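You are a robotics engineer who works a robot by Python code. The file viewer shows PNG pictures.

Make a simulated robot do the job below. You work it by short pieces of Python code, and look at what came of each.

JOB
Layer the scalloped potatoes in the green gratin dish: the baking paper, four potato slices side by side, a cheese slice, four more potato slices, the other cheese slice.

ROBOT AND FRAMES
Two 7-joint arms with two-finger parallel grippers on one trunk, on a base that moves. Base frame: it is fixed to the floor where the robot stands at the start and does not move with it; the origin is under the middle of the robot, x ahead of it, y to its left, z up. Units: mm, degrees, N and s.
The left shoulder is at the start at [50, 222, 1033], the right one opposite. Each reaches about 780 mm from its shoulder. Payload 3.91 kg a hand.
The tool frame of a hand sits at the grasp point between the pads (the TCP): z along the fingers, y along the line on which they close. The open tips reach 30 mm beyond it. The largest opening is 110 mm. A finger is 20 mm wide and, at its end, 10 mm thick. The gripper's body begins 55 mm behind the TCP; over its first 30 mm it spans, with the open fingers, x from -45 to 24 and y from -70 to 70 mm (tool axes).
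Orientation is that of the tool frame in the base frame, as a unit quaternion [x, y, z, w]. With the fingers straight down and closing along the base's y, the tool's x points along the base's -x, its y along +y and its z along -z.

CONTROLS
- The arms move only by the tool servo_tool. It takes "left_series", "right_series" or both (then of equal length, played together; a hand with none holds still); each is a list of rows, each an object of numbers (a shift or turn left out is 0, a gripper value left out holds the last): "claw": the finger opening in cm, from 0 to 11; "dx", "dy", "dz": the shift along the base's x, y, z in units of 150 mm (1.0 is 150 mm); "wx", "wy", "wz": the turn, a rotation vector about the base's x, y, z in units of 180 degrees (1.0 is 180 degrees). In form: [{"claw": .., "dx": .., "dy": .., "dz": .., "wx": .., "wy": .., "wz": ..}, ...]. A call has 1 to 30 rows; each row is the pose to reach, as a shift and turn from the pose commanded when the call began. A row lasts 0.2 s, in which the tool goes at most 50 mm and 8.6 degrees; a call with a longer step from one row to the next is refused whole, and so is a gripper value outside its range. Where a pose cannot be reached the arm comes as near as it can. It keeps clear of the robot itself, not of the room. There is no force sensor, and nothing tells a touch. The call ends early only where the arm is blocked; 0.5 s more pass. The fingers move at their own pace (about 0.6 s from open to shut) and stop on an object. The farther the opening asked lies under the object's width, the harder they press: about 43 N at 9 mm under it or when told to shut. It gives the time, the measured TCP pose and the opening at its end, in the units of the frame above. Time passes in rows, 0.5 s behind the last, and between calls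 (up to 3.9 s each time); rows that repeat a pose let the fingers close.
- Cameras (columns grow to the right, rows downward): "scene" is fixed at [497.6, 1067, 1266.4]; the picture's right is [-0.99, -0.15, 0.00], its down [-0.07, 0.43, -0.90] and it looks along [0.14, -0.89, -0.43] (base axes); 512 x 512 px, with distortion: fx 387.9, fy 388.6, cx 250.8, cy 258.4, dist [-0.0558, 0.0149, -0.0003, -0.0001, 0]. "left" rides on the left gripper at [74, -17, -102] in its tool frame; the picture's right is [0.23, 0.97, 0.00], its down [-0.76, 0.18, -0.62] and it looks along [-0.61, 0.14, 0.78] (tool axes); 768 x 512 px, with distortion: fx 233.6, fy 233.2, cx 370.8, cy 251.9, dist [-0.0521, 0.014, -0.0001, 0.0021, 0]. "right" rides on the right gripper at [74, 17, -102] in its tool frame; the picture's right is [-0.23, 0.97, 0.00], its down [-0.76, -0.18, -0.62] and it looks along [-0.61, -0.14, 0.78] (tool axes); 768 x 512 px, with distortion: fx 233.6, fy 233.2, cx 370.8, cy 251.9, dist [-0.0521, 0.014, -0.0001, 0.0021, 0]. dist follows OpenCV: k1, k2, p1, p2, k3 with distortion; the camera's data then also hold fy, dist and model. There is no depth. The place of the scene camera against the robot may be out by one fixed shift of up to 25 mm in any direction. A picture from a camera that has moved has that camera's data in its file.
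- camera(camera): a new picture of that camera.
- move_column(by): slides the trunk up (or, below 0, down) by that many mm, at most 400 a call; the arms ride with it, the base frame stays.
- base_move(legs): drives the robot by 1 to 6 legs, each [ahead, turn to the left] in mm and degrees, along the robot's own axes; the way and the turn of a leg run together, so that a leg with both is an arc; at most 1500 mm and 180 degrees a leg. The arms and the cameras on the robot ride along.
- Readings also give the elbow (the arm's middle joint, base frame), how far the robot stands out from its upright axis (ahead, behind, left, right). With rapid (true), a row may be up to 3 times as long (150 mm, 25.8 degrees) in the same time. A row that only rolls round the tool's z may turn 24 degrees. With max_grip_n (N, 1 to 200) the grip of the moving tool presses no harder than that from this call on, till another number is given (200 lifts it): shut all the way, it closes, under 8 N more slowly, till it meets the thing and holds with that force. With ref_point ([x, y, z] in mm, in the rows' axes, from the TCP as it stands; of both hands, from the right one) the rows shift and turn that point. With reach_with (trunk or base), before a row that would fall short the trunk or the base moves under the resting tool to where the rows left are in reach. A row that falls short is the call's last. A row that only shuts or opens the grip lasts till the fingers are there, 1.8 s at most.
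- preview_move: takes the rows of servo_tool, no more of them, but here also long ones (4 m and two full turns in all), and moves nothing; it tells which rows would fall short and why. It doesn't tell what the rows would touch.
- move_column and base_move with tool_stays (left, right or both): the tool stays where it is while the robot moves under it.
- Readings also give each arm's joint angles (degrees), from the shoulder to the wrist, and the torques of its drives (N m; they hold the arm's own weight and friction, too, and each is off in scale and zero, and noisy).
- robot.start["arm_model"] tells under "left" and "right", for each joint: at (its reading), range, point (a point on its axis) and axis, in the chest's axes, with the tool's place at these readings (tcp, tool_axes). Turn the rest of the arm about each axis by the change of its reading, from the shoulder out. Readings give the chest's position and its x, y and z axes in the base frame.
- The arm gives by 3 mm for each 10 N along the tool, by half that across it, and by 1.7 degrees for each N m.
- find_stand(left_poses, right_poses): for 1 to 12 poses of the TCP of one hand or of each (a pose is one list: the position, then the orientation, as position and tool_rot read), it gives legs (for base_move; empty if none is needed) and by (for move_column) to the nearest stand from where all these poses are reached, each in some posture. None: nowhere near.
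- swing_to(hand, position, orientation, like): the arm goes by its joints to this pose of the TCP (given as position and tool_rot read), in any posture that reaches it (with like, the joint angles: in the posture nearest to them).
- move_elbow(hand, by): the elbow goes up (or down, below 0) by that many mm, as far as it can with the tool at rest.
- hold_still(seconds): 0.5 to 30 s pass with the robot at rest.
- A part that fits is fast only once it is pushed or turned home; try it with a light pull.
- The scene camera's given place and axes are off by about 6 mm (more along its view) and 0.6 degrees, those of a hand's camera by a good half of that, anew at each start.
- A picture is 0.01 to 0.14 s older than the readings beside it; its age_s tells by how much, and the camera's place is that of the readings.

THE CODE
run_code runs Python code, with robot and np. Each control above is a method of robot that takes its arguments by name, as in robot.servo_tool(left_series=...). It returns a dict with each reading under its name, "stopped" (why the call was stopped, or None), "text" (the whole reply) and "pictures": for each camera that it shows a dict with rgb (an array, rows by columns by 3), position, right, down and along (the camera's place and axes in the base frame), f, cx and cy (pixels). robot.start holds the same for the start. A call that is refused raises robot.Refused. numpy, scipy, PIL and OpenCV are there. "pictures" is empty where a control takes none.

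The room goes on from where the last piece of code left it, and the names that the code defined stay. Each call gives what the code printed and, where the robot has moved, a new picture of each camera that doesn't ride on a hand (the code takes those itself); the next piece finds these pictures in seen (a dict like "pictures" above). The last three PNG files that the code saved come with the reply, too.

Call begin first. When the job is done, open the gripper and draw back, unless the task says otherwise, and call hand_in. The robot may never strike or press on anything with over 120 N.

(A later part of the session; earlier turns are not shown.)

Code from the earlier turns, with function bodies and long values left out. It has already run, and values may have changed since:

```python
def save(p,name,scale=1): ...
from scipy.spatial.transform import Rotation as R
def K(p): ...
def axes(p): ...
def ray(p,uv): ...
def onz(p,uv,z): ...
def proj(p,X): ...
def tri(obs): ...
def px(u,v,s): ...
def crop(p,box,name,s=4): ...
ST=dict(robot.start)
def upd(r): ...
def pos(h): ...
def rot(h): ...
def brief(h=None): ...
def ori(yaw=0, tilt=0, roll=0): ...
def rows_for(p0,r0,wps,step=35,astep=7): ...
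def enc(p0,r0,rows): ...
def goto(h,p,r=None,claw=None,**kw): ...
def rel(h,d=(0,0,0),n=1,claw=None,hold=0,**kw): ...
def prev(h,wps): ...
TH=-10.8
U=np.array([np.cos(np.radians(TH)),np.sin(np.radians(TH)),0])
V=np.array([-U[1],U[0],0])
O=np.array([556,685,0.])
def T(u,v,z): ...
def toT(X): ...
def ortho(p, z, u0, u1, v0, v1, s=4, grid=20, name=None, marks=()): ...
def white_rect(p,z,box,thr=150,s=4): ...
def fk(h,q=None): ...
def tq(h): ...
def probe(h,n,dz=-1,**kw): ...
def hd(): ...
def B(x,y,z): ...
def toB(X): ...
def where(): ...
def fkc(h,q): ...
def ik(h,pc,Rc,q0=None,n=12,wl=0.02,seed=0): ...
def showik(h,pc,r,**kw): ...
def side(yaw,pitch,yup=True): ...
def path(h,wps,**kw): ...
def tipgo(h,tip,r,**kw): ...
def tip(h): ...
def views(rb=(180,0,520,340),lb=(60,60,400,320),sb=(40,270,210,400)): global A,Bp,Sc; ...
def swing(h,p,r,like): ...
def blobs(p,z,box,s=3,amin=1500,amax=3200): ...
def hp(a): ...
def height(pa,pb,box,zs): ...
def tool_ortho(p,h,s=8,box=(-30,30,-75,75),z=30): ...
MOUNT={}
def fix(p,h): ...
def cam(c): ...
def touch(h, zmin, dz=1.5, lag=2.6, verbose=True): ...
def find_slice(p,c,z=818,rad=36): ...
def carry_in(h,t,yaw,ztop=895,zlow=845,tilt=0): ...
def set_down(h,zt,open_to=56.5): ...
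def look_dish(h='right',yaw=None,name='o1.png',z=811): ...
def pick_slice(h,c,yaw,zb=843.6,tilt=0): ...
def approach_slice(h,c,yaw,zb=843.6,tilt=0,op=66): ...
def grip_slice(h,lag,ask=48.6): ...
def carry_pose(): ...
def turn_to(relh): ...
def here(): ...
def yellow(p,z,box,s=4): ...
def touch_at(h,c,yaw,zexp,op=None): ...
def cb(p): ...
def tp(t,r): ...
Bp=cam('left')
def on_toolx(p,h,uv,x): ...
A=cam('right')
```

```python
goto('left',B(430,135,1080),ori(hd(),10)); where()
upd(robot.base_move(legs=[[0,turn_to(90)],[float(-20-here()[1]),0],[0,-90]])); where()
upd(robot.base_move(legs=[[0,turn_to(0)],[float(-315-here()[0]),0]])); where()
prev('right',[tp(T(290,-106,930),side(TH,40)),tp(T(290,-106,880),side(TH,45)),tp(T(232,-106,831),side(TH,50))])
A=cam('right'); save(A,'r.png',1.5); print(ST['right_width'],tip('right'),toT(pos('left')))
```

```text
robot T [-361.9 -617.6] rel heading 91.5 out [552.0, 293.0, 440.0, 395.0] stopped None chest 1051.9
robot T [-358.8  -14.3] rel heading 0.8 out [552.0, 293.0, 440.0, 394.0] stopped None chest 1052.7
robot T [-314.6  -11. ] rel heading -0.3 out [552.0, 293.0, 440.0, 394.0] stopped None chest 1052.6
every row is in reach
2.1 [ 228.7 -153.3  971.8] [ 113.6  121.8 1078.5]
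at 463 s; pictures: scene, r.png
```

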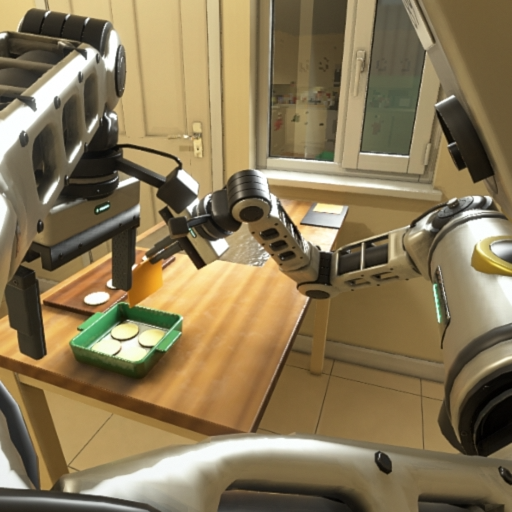

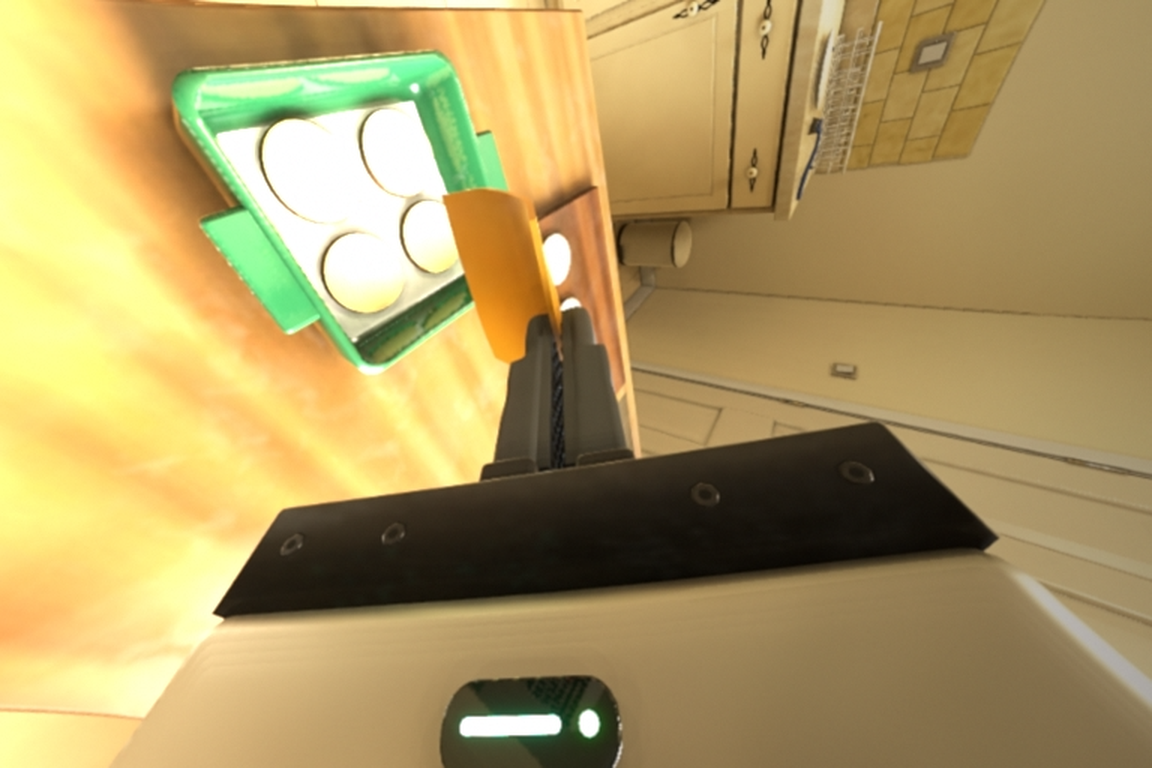

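```python
path('left',[(T(200,170,1000),ori(TH-45,15)),(T(270,130,930),ori(TH-90,20))]); brief('left')
path('right',[tp(T(285,-106,925),side(TH,42))],step=12,astep=3); print(tip('right')); brief('right')
def views2(rb=(200,0,520,330),lb=(220,100,560,320)):
    global A,Bp
    A=cam('right'); crop(A,rb,'r.png',3)
    Bp=cam('left'); crop(Bp,lb,'l.png',3)
upd(robot.hold_still(seconds=1)); views2()
```

```text
left [844.4 765.1 929.3] w 110.0 z [-0.067, -0.336, -0.939] y [0.982, -0.189, -0.002] q [94.3, 25.5, -86.4, 54.6, 107.5, -86.8, -60.2] el [623.4, 995.7, 1072.7]
base [245.0, 733.1, -11.1] chest [242.2, 733.1, 1053.1] stopped None t 468.3
[ 284.5 -106.2  925.4]
right [793.6 531.6 945.4] w 2.1 z [0.734, -0.14, -0.665] y [0.653, -0.126, 0.747] q [55.0, 13.2, -39.4, 99.7, 14.6, -96.3, 130.7] el [483.2, 402.8, 897.6]
base [245.1, 733.1, -11.1] chest [242.1, 733.1, 1053.0] stopped None t 470.9
at 472 s; pictures: scene, r.png, l.png
```

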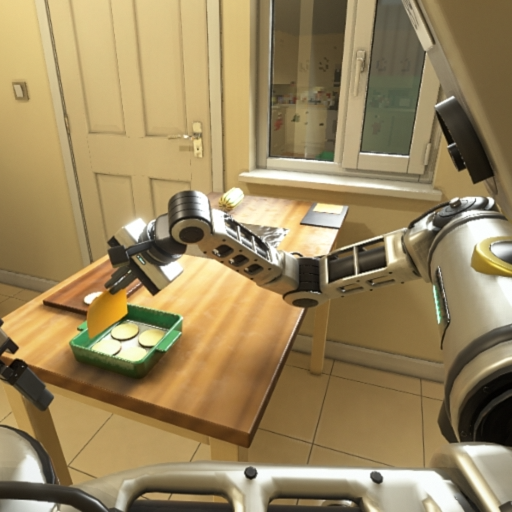

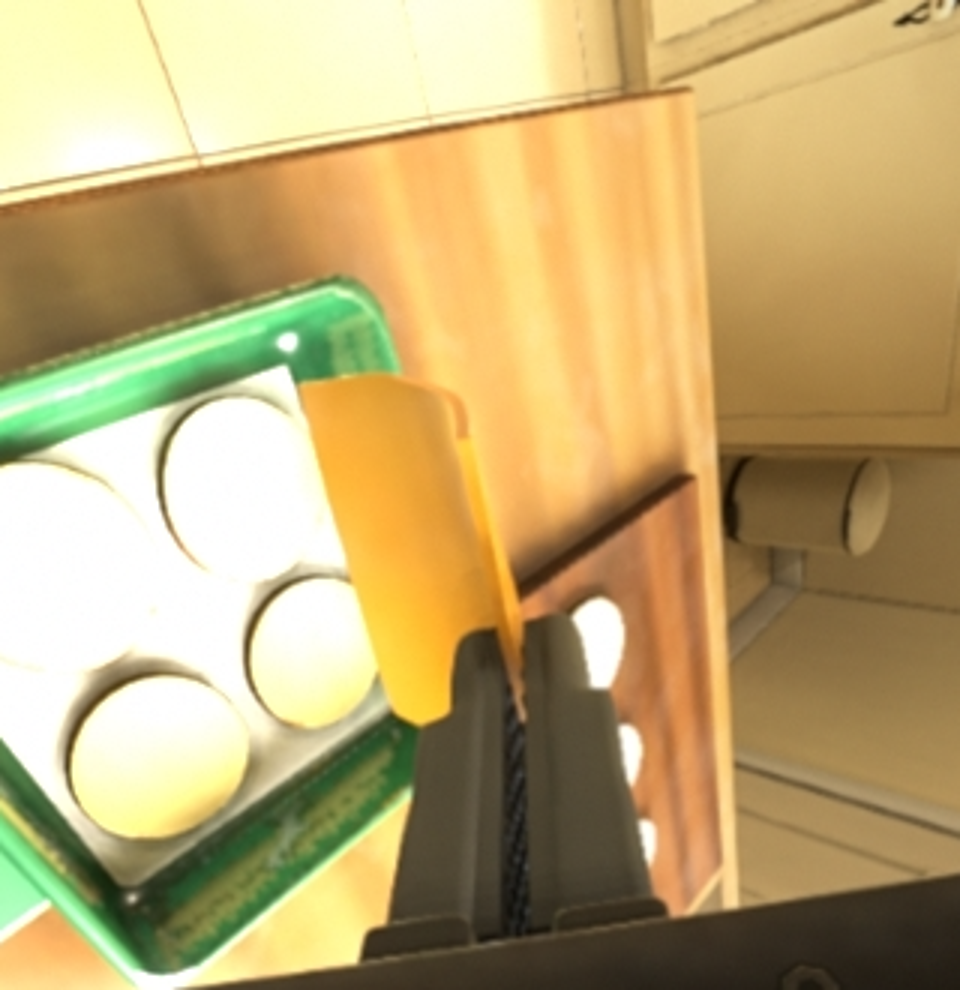

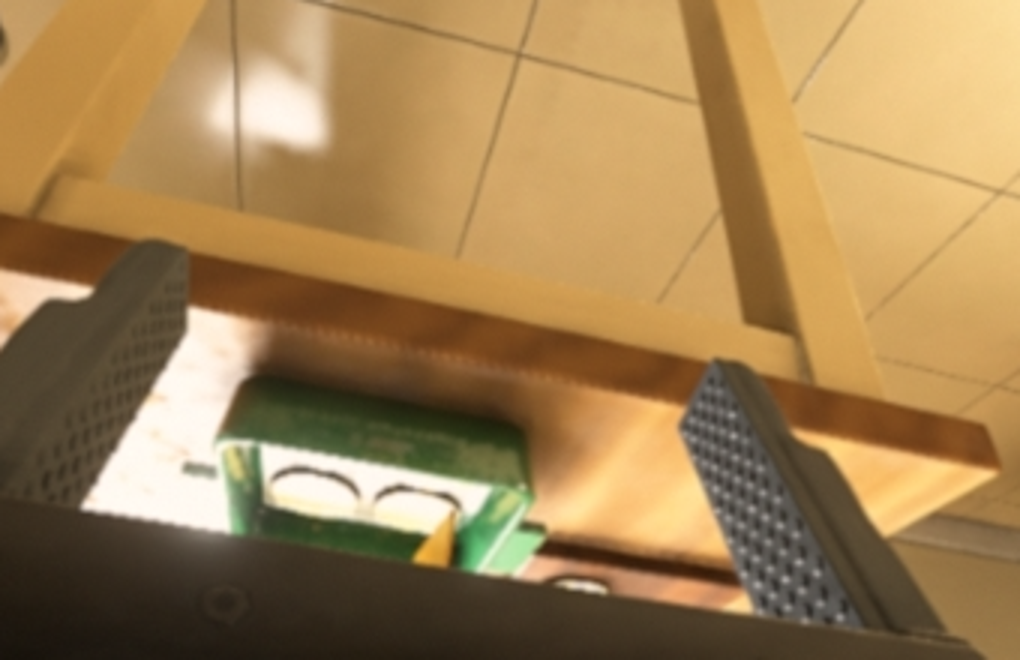

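```python
def cpx(u,v,box,s=3): return np.array(px(u,v,s))+box[:2]
RB=(200,0,520,330);LB=(220,100,560,320)
X,e=tri([(A,cpx(299,382,RB)),(Bp,cpx(452,512,LB))]);print(toT(X),e)
print(on_toolx(A,'right',cpx(400,716,RB),-49))
goto('left',T(280,60,930),ori(TH-90,38)); print(toT(pos('left')))
views2(lb=(200,30,560,320))
```

```text
[301.8 -55.6 845.1] [0.9, 0.9]
[ 295.7 -155.7  842.7]
[280.7  59.5 928.5]
at 473 s; pictures: scene, r.png, l.png
```

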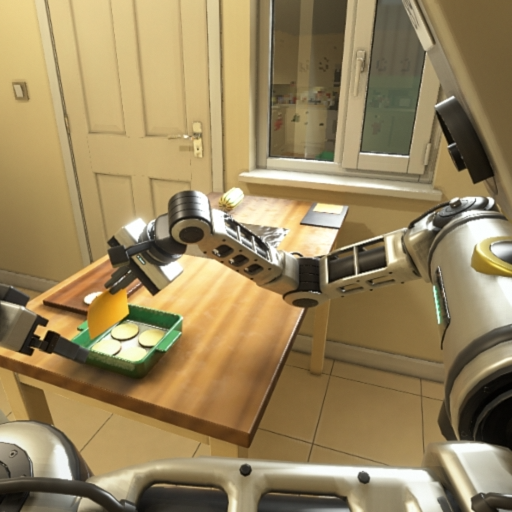

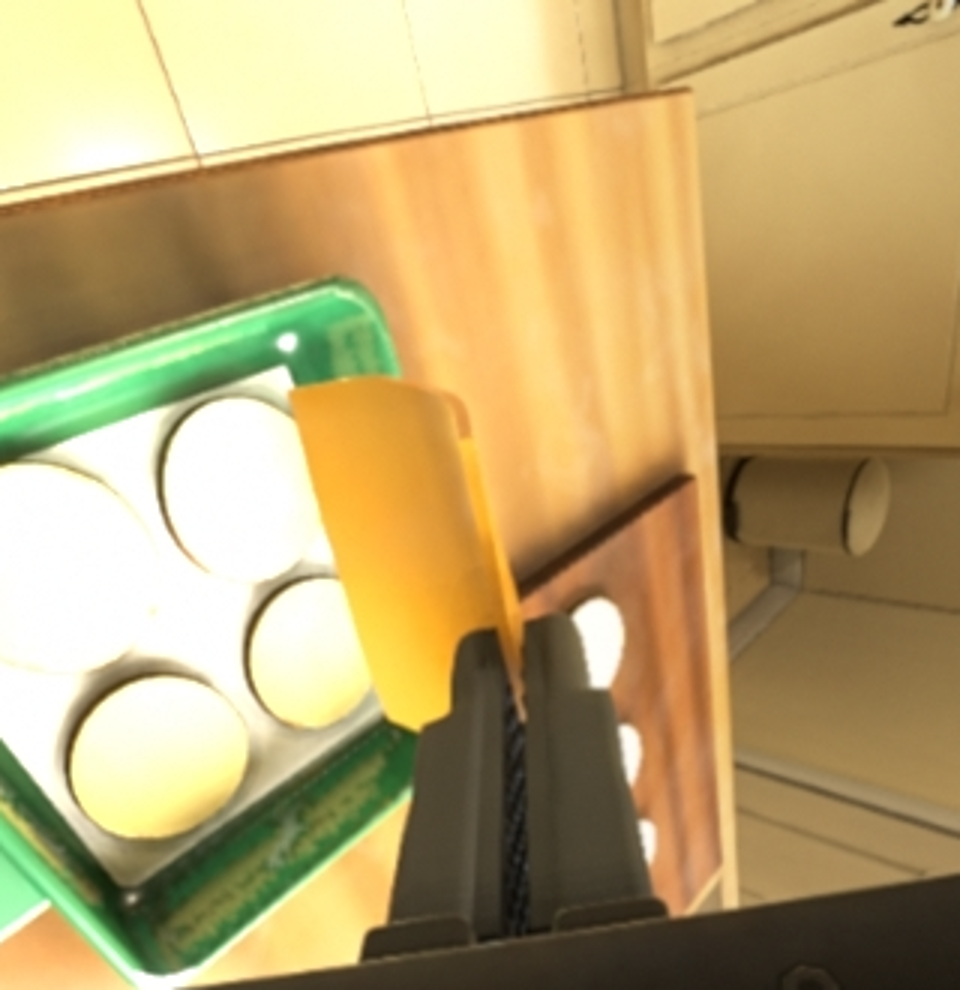

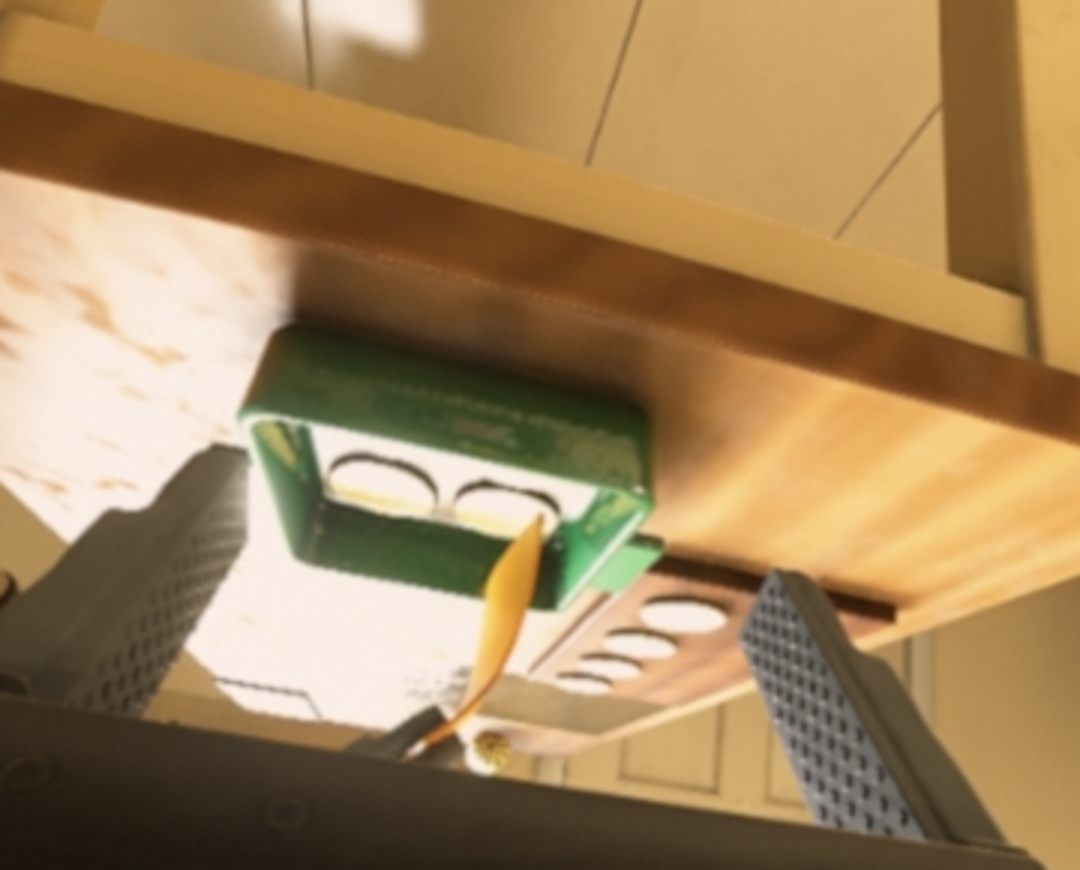

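```python
LB=(200,30,560,320)
path('right',[tp(T(303,-106.5,915),side(TH,42))],step=6)
upd(robot.hold_still(seconds=1))
path('right',[tp(T(303,-106.5,893),side(TH,42)),tp(T(291,-106.5,888),side(TH,42)),tp(T(277,-106.5,880),side(TH,42))],step=4); print(tip('right'))
views2(lb=LB)
```

```text
[ 275.7 -104.2  881. ]
at 479 s; pictures: scene, r.png, l.png
```

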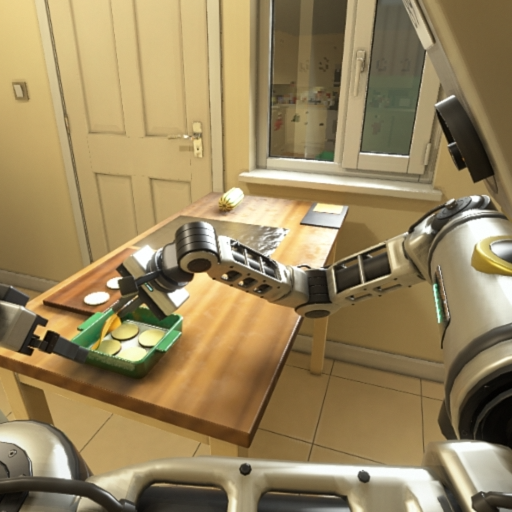

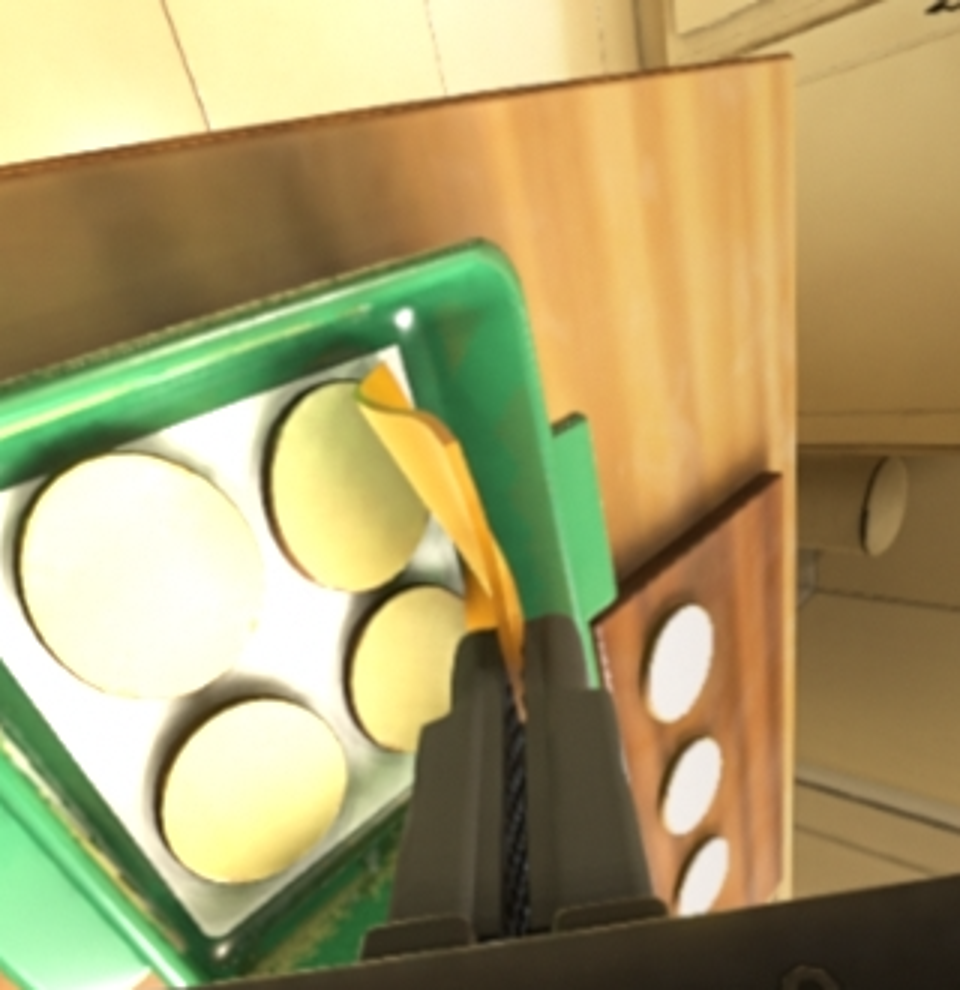

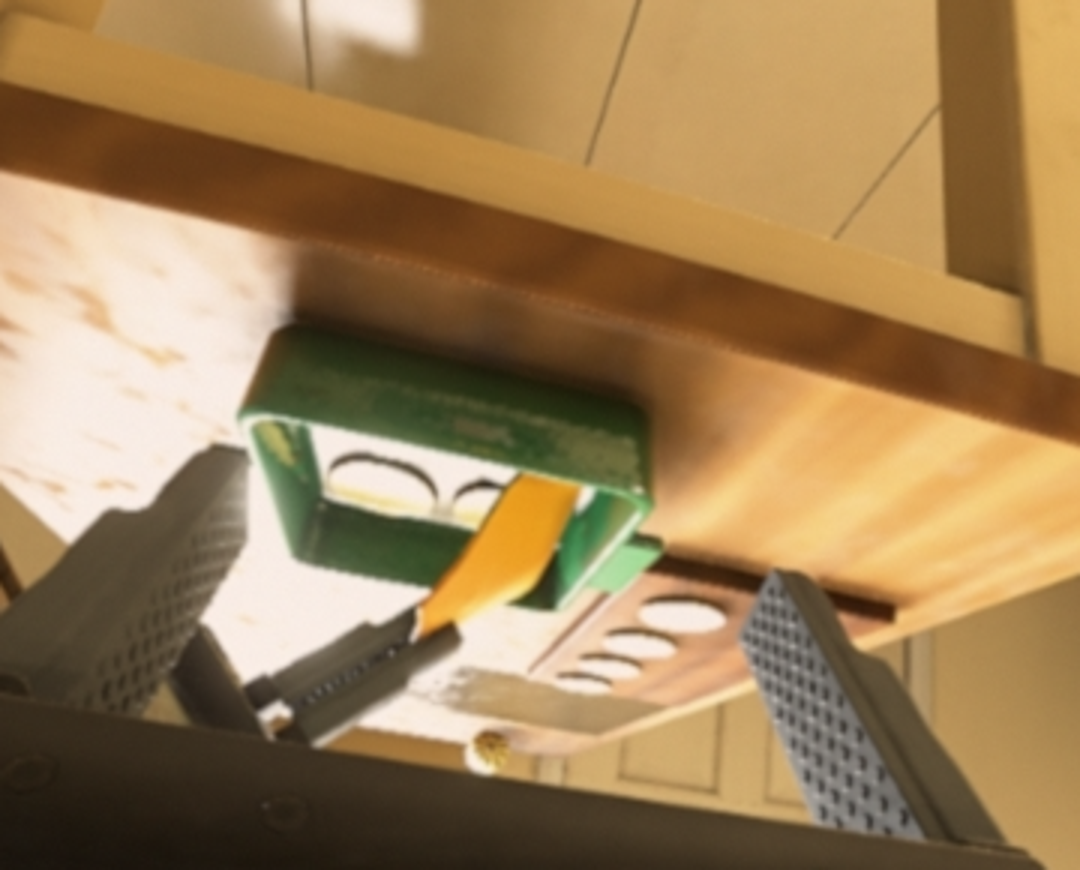

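```python
path('right',[tp(T(260,-106.5,866),side(TH,43)),tp(T(247,-106.5,851),side(TH,45)),tp(T(239,-106.5,838),side(TH,47))],step=4); print(tip('right'))
views2(lb=LB); ortho(A,815,180,350,-195,-25,s=5,name='o1.png')
```

```text
[ 239.9 -106.9  838.3]
at 483 s; pictures: scene, r.png, l.png, o1.png
```

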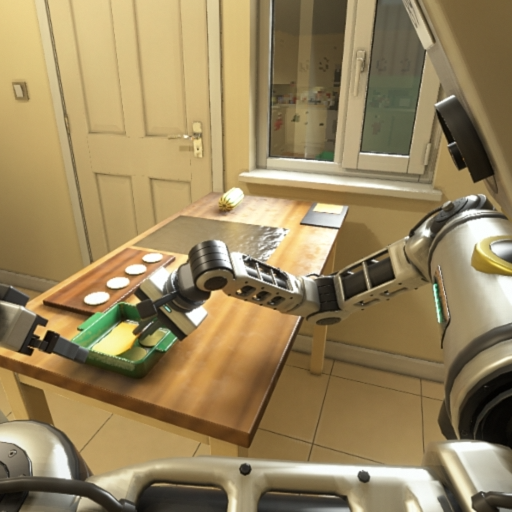

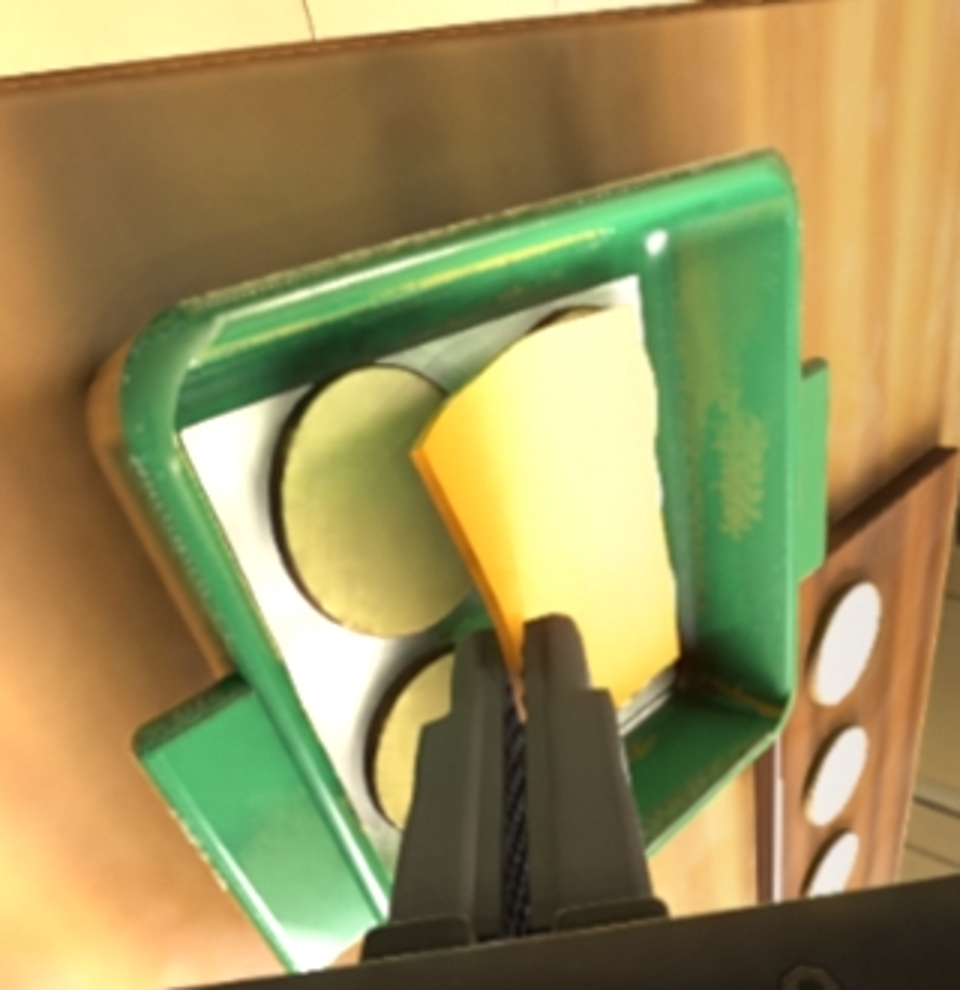

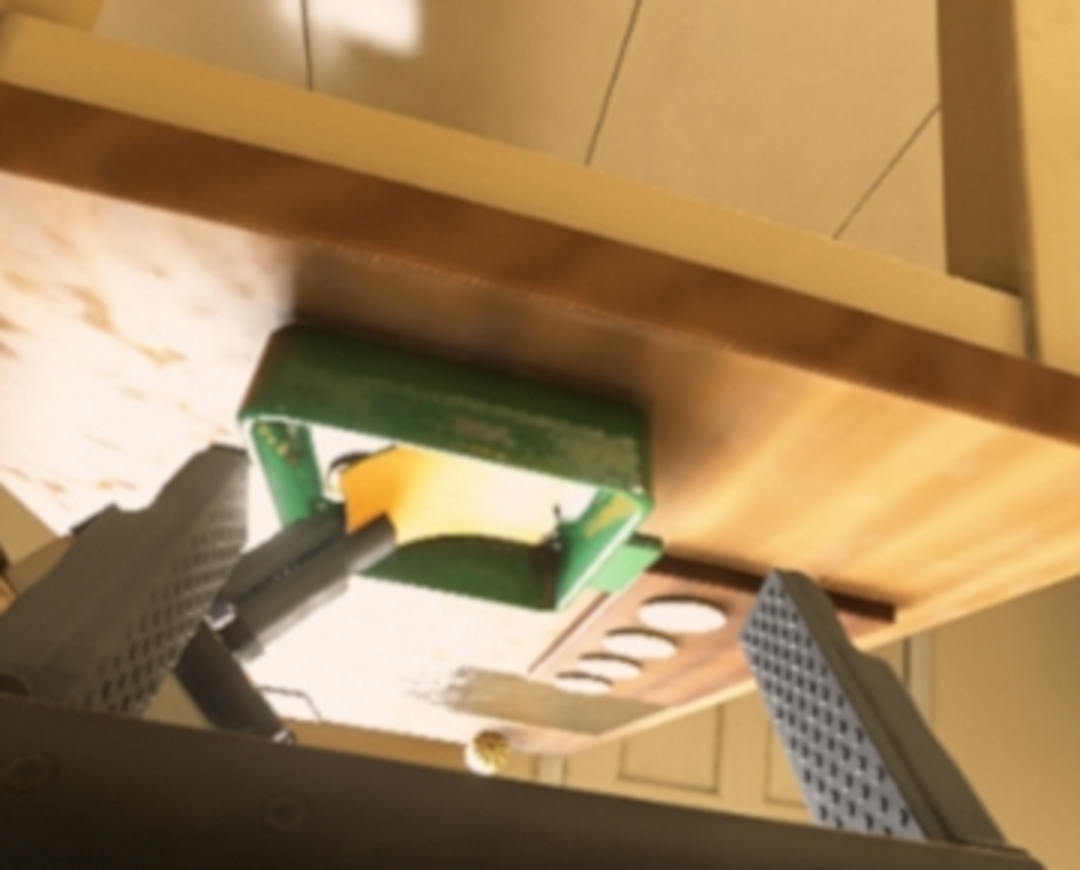

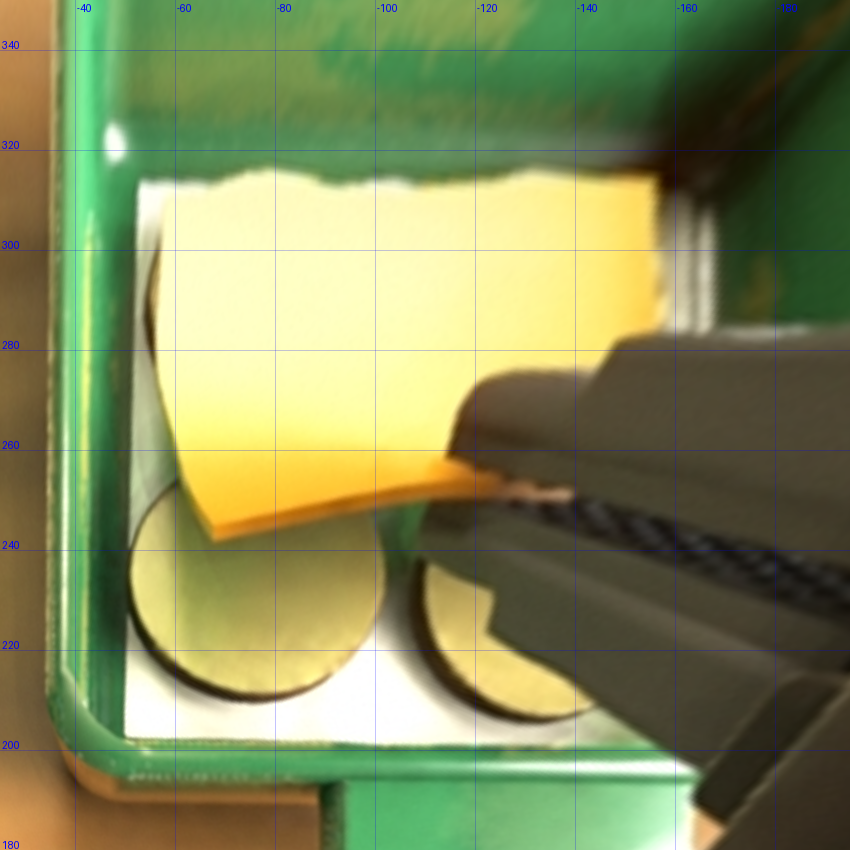

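```python
path('right',[tp(T(235.5,-106.5,829.5),side(TH,48))],step=3); print(tip('right'))
rel('right',claw=10,hold=2,max_grip_n=20); print(ST['right_width'])
zt=rot('right').as_matrix()[:,2]
rel('right',-24*zt,n=8,hold=2); print(tip('right'))
views2(lb=LB); ortho(A,815,180,350,-195,-25,s=5,name='o1.png')
```

```text
[ 235.6 -106.6  827.7]
9.9
[ 219.8 -106.9  845.8]
at 487 s; pictures: scene, r.png, l.png, o1.png
```

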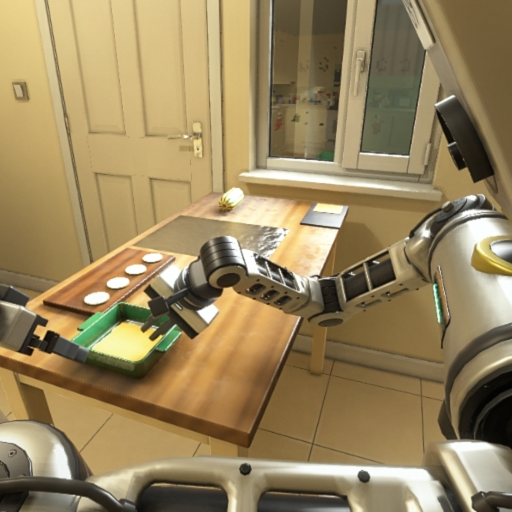

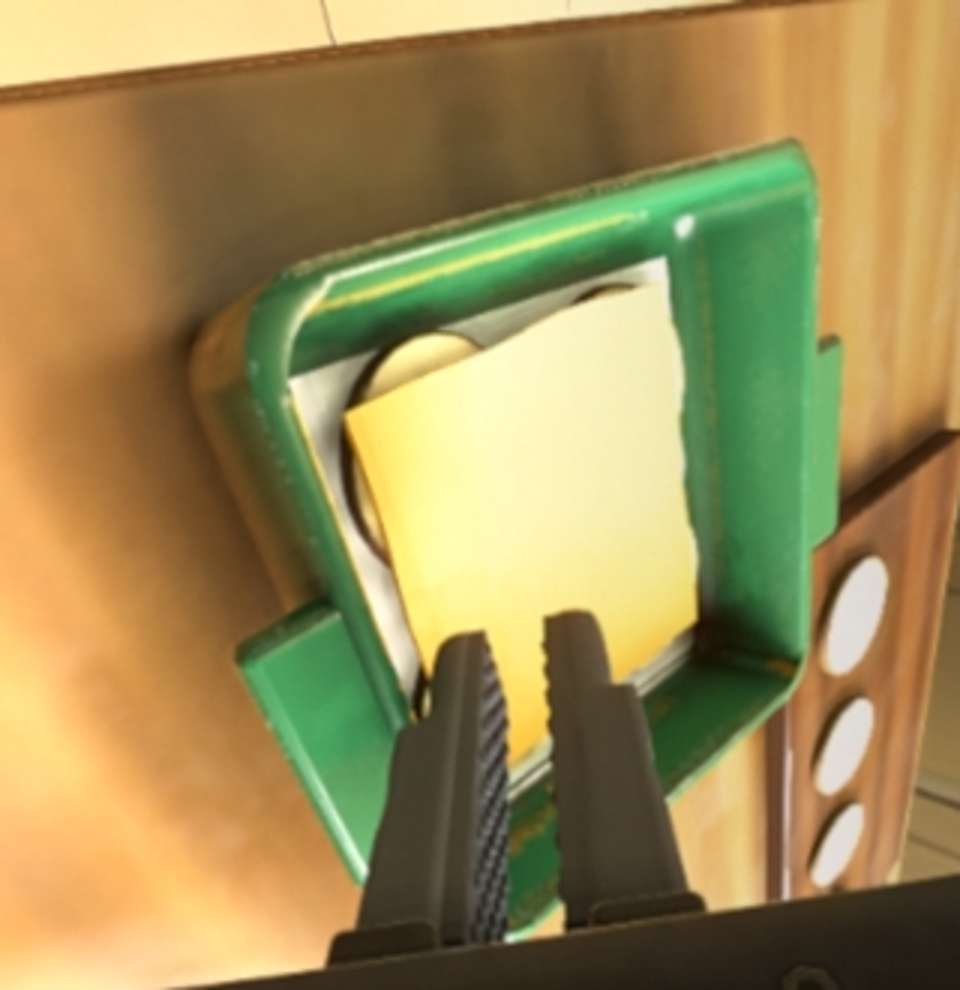

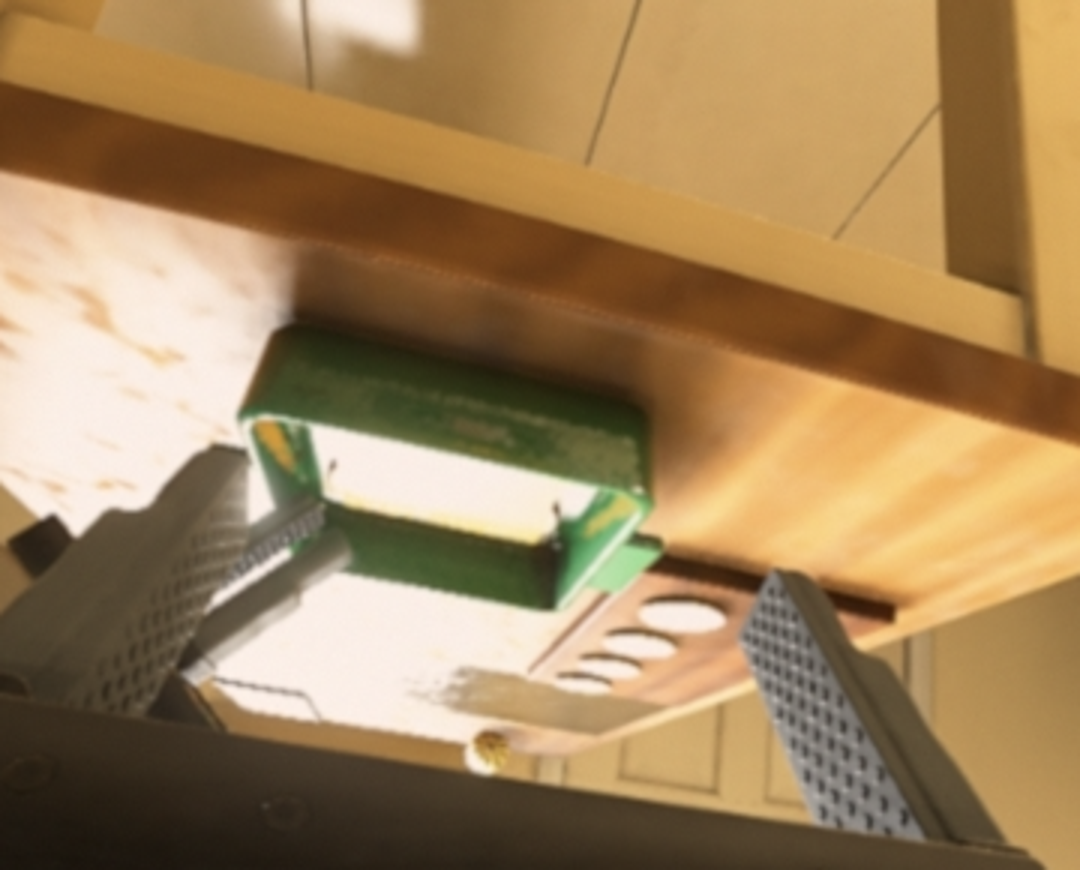

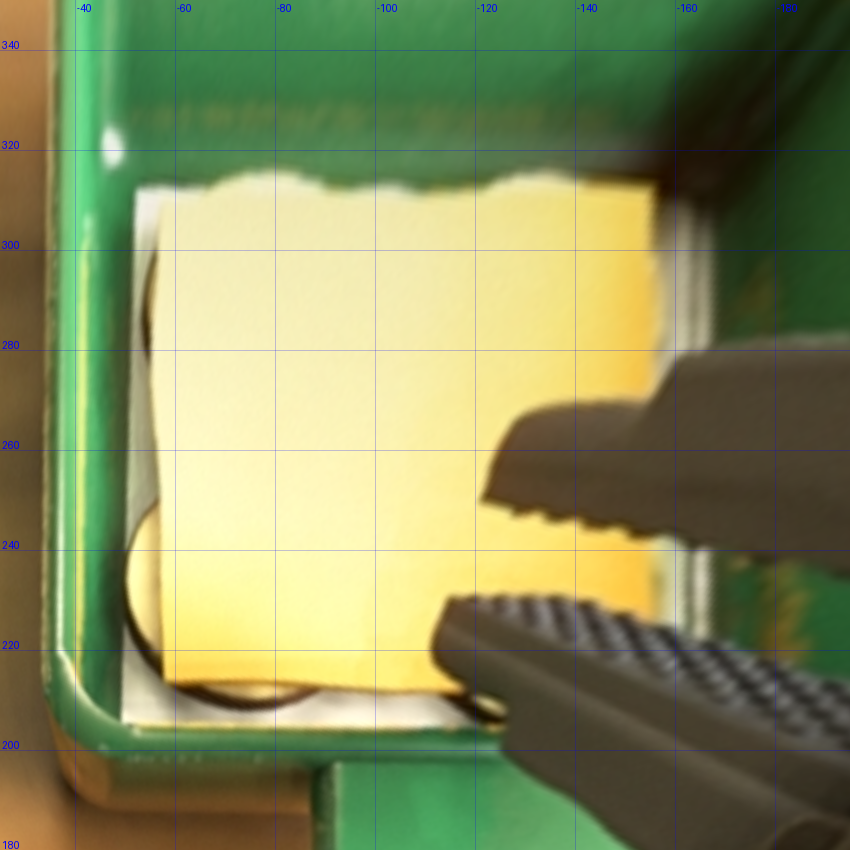

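```python
rel('right',-25*zt+np.array([0,0,20]),n=3)
goto('right',B(520,-170,1050),side(hd(),35),claw=36)
path('left',[(T(240,130,1000),ori(TH-70,20)),(B(430,135,1080),ori(hd(),10))]); brief(); where()
upd(robot.base_move(legs=[[-47,0],[0,turn_to(-90)]])); where()
upd(robot.base_move(legs=[[0,turn_to(-90)],[float(here()[1]+480),0],[0,90]])); where()
upd(robot.base_move(legs=[[0,turn_to(0)],[float(-200-here()[0]),0]])); where()
prev('left',[(T(417,-207,900),ori(TH-45)),(T(417,-207,843),ori(TH-45)),(T(417,-432,843),ori(TH-45)),(T(417,-432,900),ori(TH-45))])
```

```text
left [ 692.5  781.8 1081.8] w 110.0 z [0.169, -0.031, -0.985] y [0.193, 0.981, 0.003] q [121.4, 34.9, -89.7, 96.2, 109.1, -100.5, 62.8] el [576.5, 1050.5, 1184.8]
right [ 721.7  465.7 1049.6] w 35.9 z [0.804, -0.156, -0.574] y [0.562, -0.116, 0.819] q [59.6, 23.0, -27.9, 117.5, 23.9, -109.1, 126.9] el [473.7, 351.9, 928.6]
base [245.1, 733.1, -11.1] chest [243.0, 731.5, 1053.1] stopped None t 492.9
robot T [-314.4  -11. ] rel heading -0.3 out [563.0, 293.0, 436.0, 397.0] stopped None chest 1053.1
robot T [-366.1  -15.4] rel heading -90.3 out [563.0, 293.0, 437.0, 397.0] stopped None chest 1052.6
robot T [-365.2 -479.6] rel heading -0.9 out [563.0, 293.0, 436.0, 397.0] stopped None chest 1052.8
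robot T [-199.2 -482.4] rel heading 0.0 out [565.0, 293.0, 436.0, 397.0] stopped None chest 1052.0
left hand would fall short: row 3, 4 (row 3: the arm is stretched; short by 6.0 mm and 0.0 degrees; no clear posture reaches the last pose from here; it does with the base 100.0 mm ahead and 0.0 to the left; it does with the tool turned by [-3.0, -15.0, 0.0] degrees about the base axes; with reach_with the robot looks for a place from which the rows are in reach)
at 506 s; pictures: scene
```

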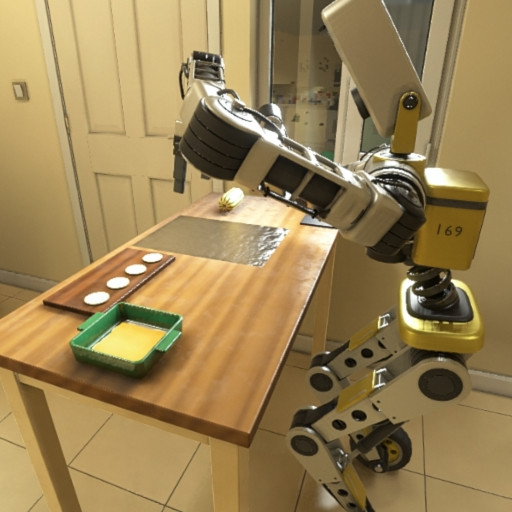

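```python
Sc=cam('scene')
def onv(p,uv,v):
    d=ray(p,uv);t=(v-(p['position']-O)@V)/(d@V);return toT(p['position']+t*d)
for uv in [(400,288),(401,320),(485,335),(360,392),(300,440)]: print(uv,onv(Sc,uv,-390),onv(Sc,uv,-570))
print('edge',onv(Sc,(290,345),-300))
crop(Sc,(260,220,512,512),'s.png',3)
```

```text
(400, 288) [-189.  -390.   864.8] [-203.4 -570.   769. ]
(401, 320) [-203.6 -390.   788.4] [-221.4 -570.   674.4]
(485, 335) [-368.8 -390.   788.3] [-426.1 -570.   674.2]
(360, 392) [-145.4 -390.   562.4] [-149.4 -570.   394.4]
(300, 440) [  -8.6 -390.   335.1] [  20.1 -570.   112.8]
edge [  16.5 -300.   732. ]
at 506 s; pictures: s.png
```

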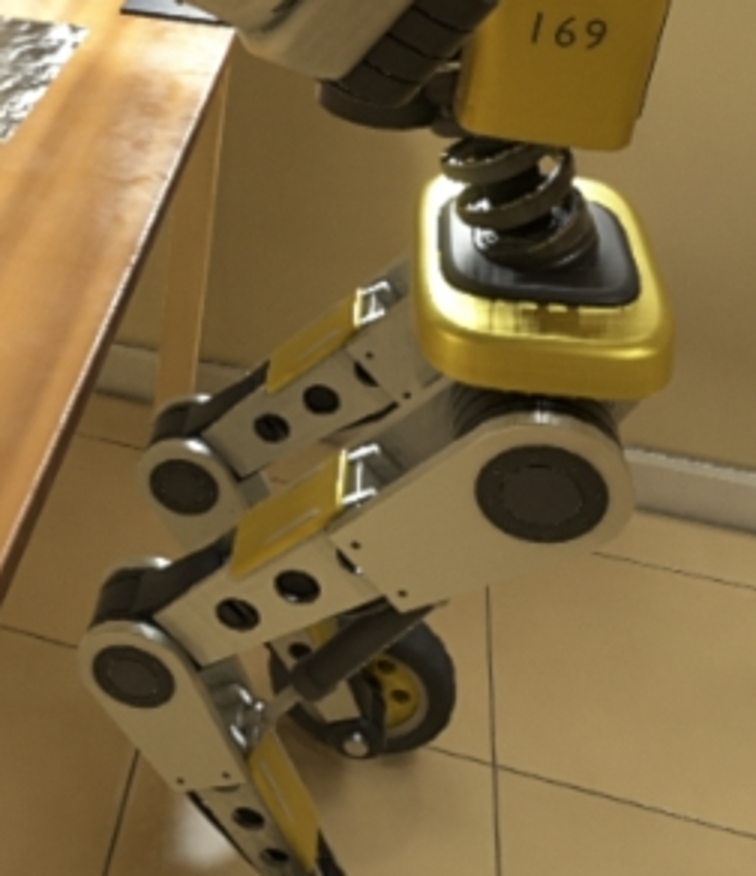

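```python
goto('right',B(520,-290,1060),side(hd(),30))
upd(robot.base_move(legs=[[80,0]])); where()
goto('left',T(275,-109,935),ori(TH)); A=cam('left'); ortho(A,815,180,350,-195,-25,s=5,name='o1.png')
goto('left',T(410,-300,950),ori(TH)); A=cam('left'); ortho(A,818,370,550,-480,-150,s=3,name='o2.png')
SL=blobs(A,818,(380,460,-470,-170)); print(SL); brief()
```

```text
robot T [-120.5 -478.2] rel heading 0.0 out [558.0, 293.0, 436.0, 476.0] stopped None chest 1050.9
[[ 415.7 -210.1   51.2]
 [ 415.3 -283.8   51.3]
 [ 416.6 -357.4   51.1]
 [ 414.7 -431.1   51.1]]
left [901.5 311.6 948.9] w 110.0 z [-0.006, 0.005, -1.0] y [0.193, 0.981, 0.003] q [103.9, 31.1, -96.3, 74.5, 101.3, -94.4, 42.6] el [719.9, 531.2, 1110.5]
right [ 802.1 -148.5 1062.1] w 35.9 z [0.85, -0.162, -0.501] y [0.493, -0.092, 0.865] q [49.4, 38.4, -9.4, 119.8, 35.3, -98.1, 115.1] el [514.8, -209.3, 917.1]
base [348.5, 237.8, -10.8] chest [348.1, 234.9, 1054.1] stopped None t 513.2
at 513 s; pictures: scene, o1.png, o2.png
```

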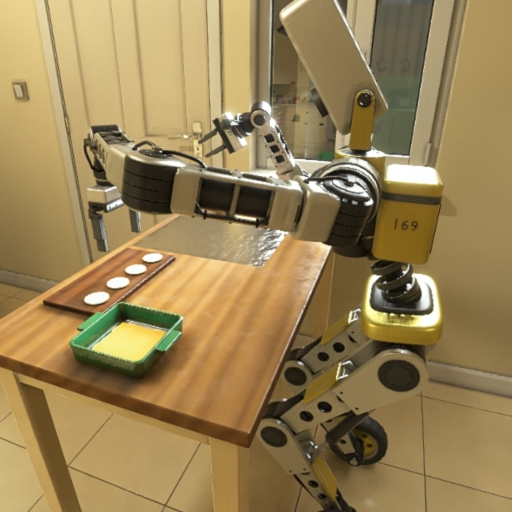

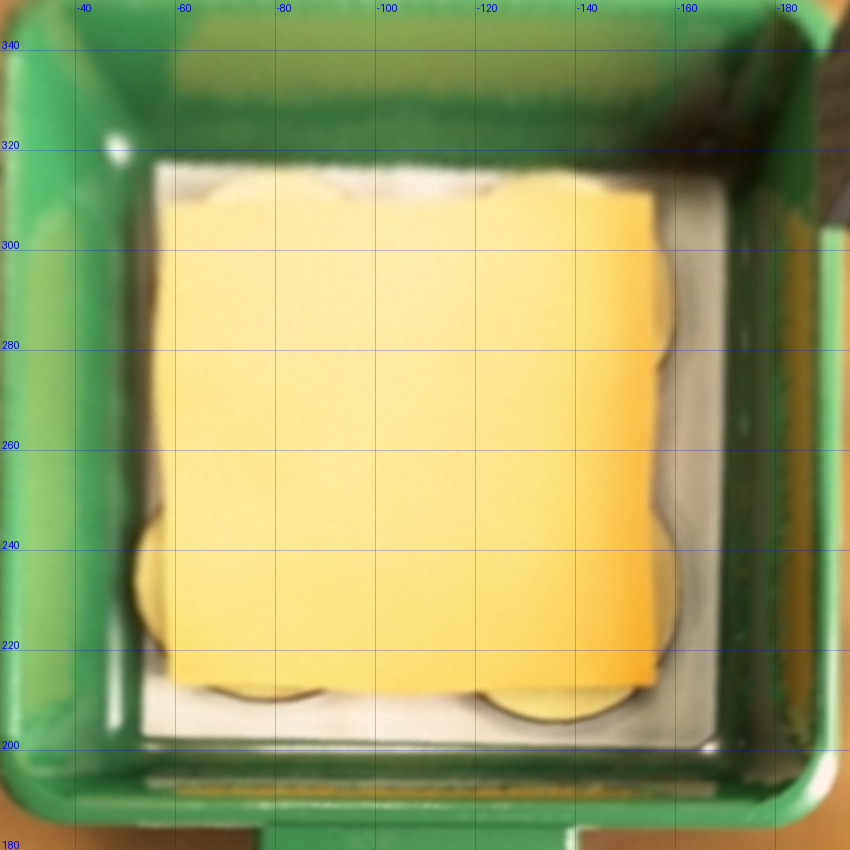

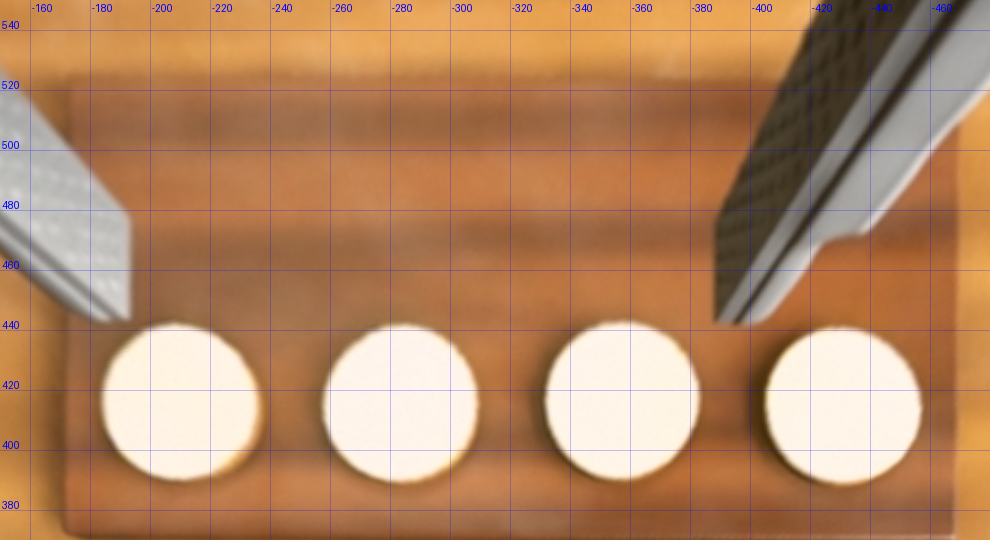

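```python
YL=TH-45
rel('left',claw=66,max_grip_n=20,hold=1)
zc,lag=approach_slice('left',(416,-209.5),YL,zb=844.2)
grip_slice('left',lag)
```

```text
touch [np.float64(844.7), np.float64(844.7), np.float64(844.7)] cmd 841.1
seen [ 419.9 -205.8   48. ] tcp [ 416.2 -210.9  844.7] in tool [ 1.1  6.2 26.7]
widths [51.2, 51.2, 51.2, 51.2] 843.7 51.2 [ 417.5 -210.1  858.9]
at 528 s; pictures: scene, p.png, g.png
```

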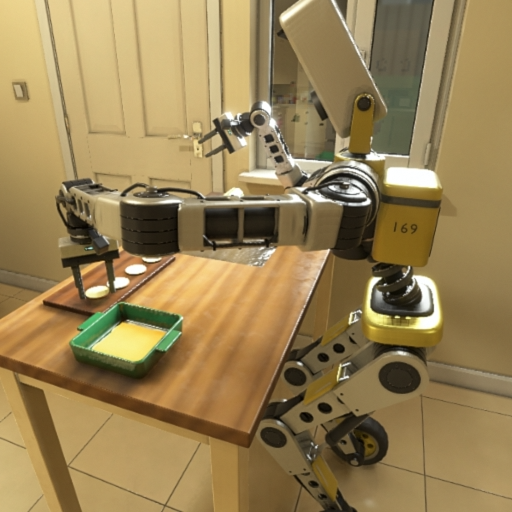

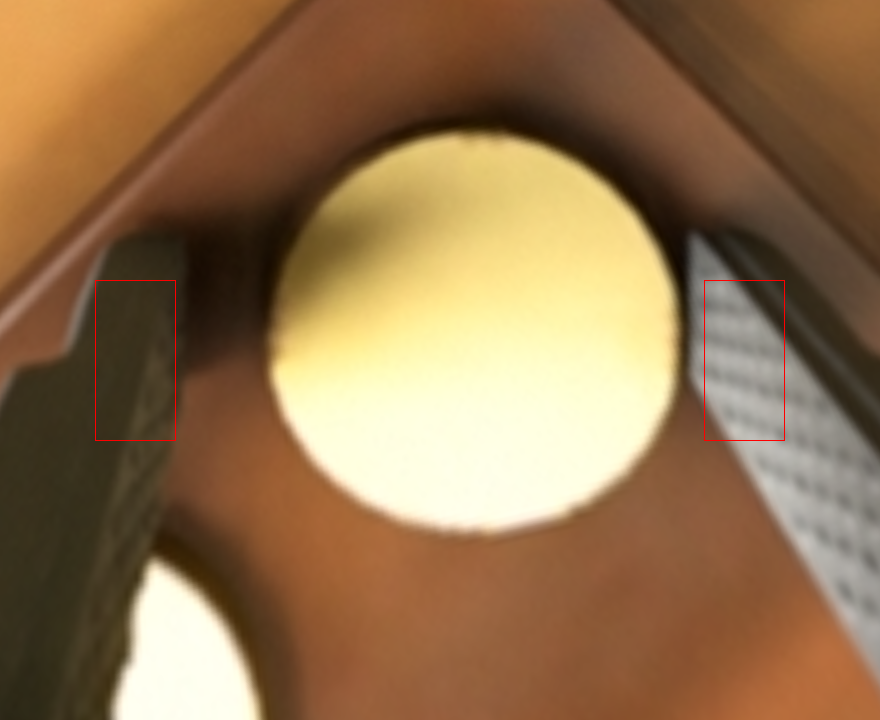

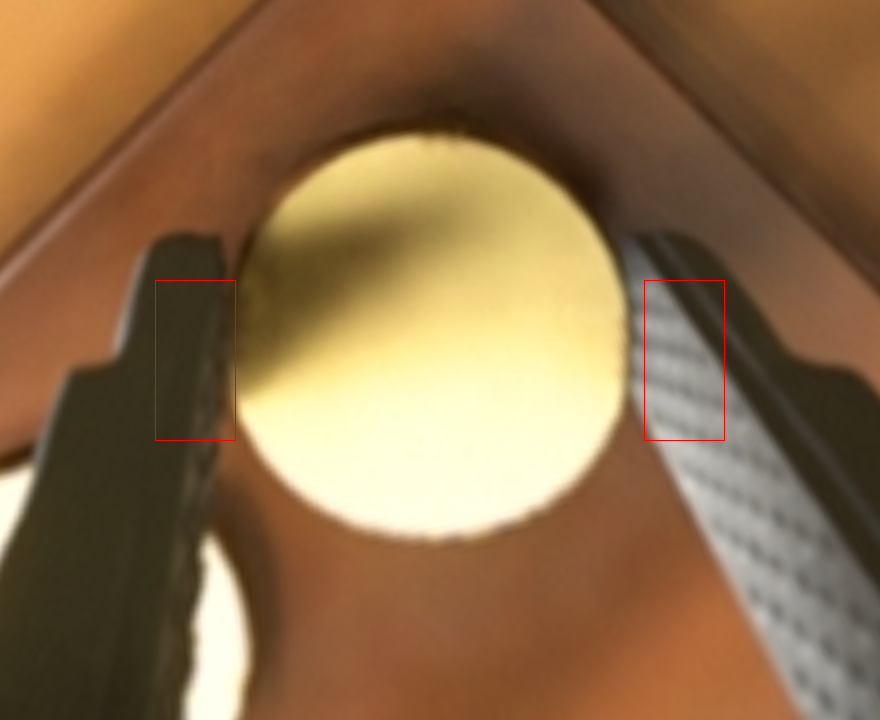

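```python
p=robot.camera(camera='left')['pictures']['left']
print(rot('left').inv().apply(p['position']-pos('left')))
print(np.degrees(R.from_matrix(rot('left').as_matrix().T@axes(p)@MOUNT['left'].T).as_rotvec()))
print(np.round(MOUNT['left'],3).tolist(), ST['left_tool_rot'],p['right'].tolist(),p['down'].tolist(),p['along'].tolist())
brief('left')
tool_ortho(cam('left'),'left',s=8,box=(-45,45,-55,55),z=30).save('g.png')
```

```text
[  74.7  -17.9 -101. ]
[0.1 0.1 0.1]
[[0.228, -0.761, -0.608], [0.974, 0.178, 0.143], [-0.001, -0.624, 0.781]] [0.469, 0.883, 0.0, 0.001] [0.6804, 0.7328, 0.0004] [0.572, -0.5314, 0.6248] [0.4581, -0.4249, -0.7808]
left [926.7 400.4 858.9] w 51.2 z [0.002, -0.001, -1.0] y [0.829, 0.56, 0.001] q [96.1, 42.1, -99.9, 75.1, 95.9, -85.6, -12.9] el [700.4, 581.5, 1067.0]
base [348.5, 237.8, -10.8] chest [348.4, 236.4, 1047.0] stopped None t 528.1
at 528 s; pictures: g.png
```

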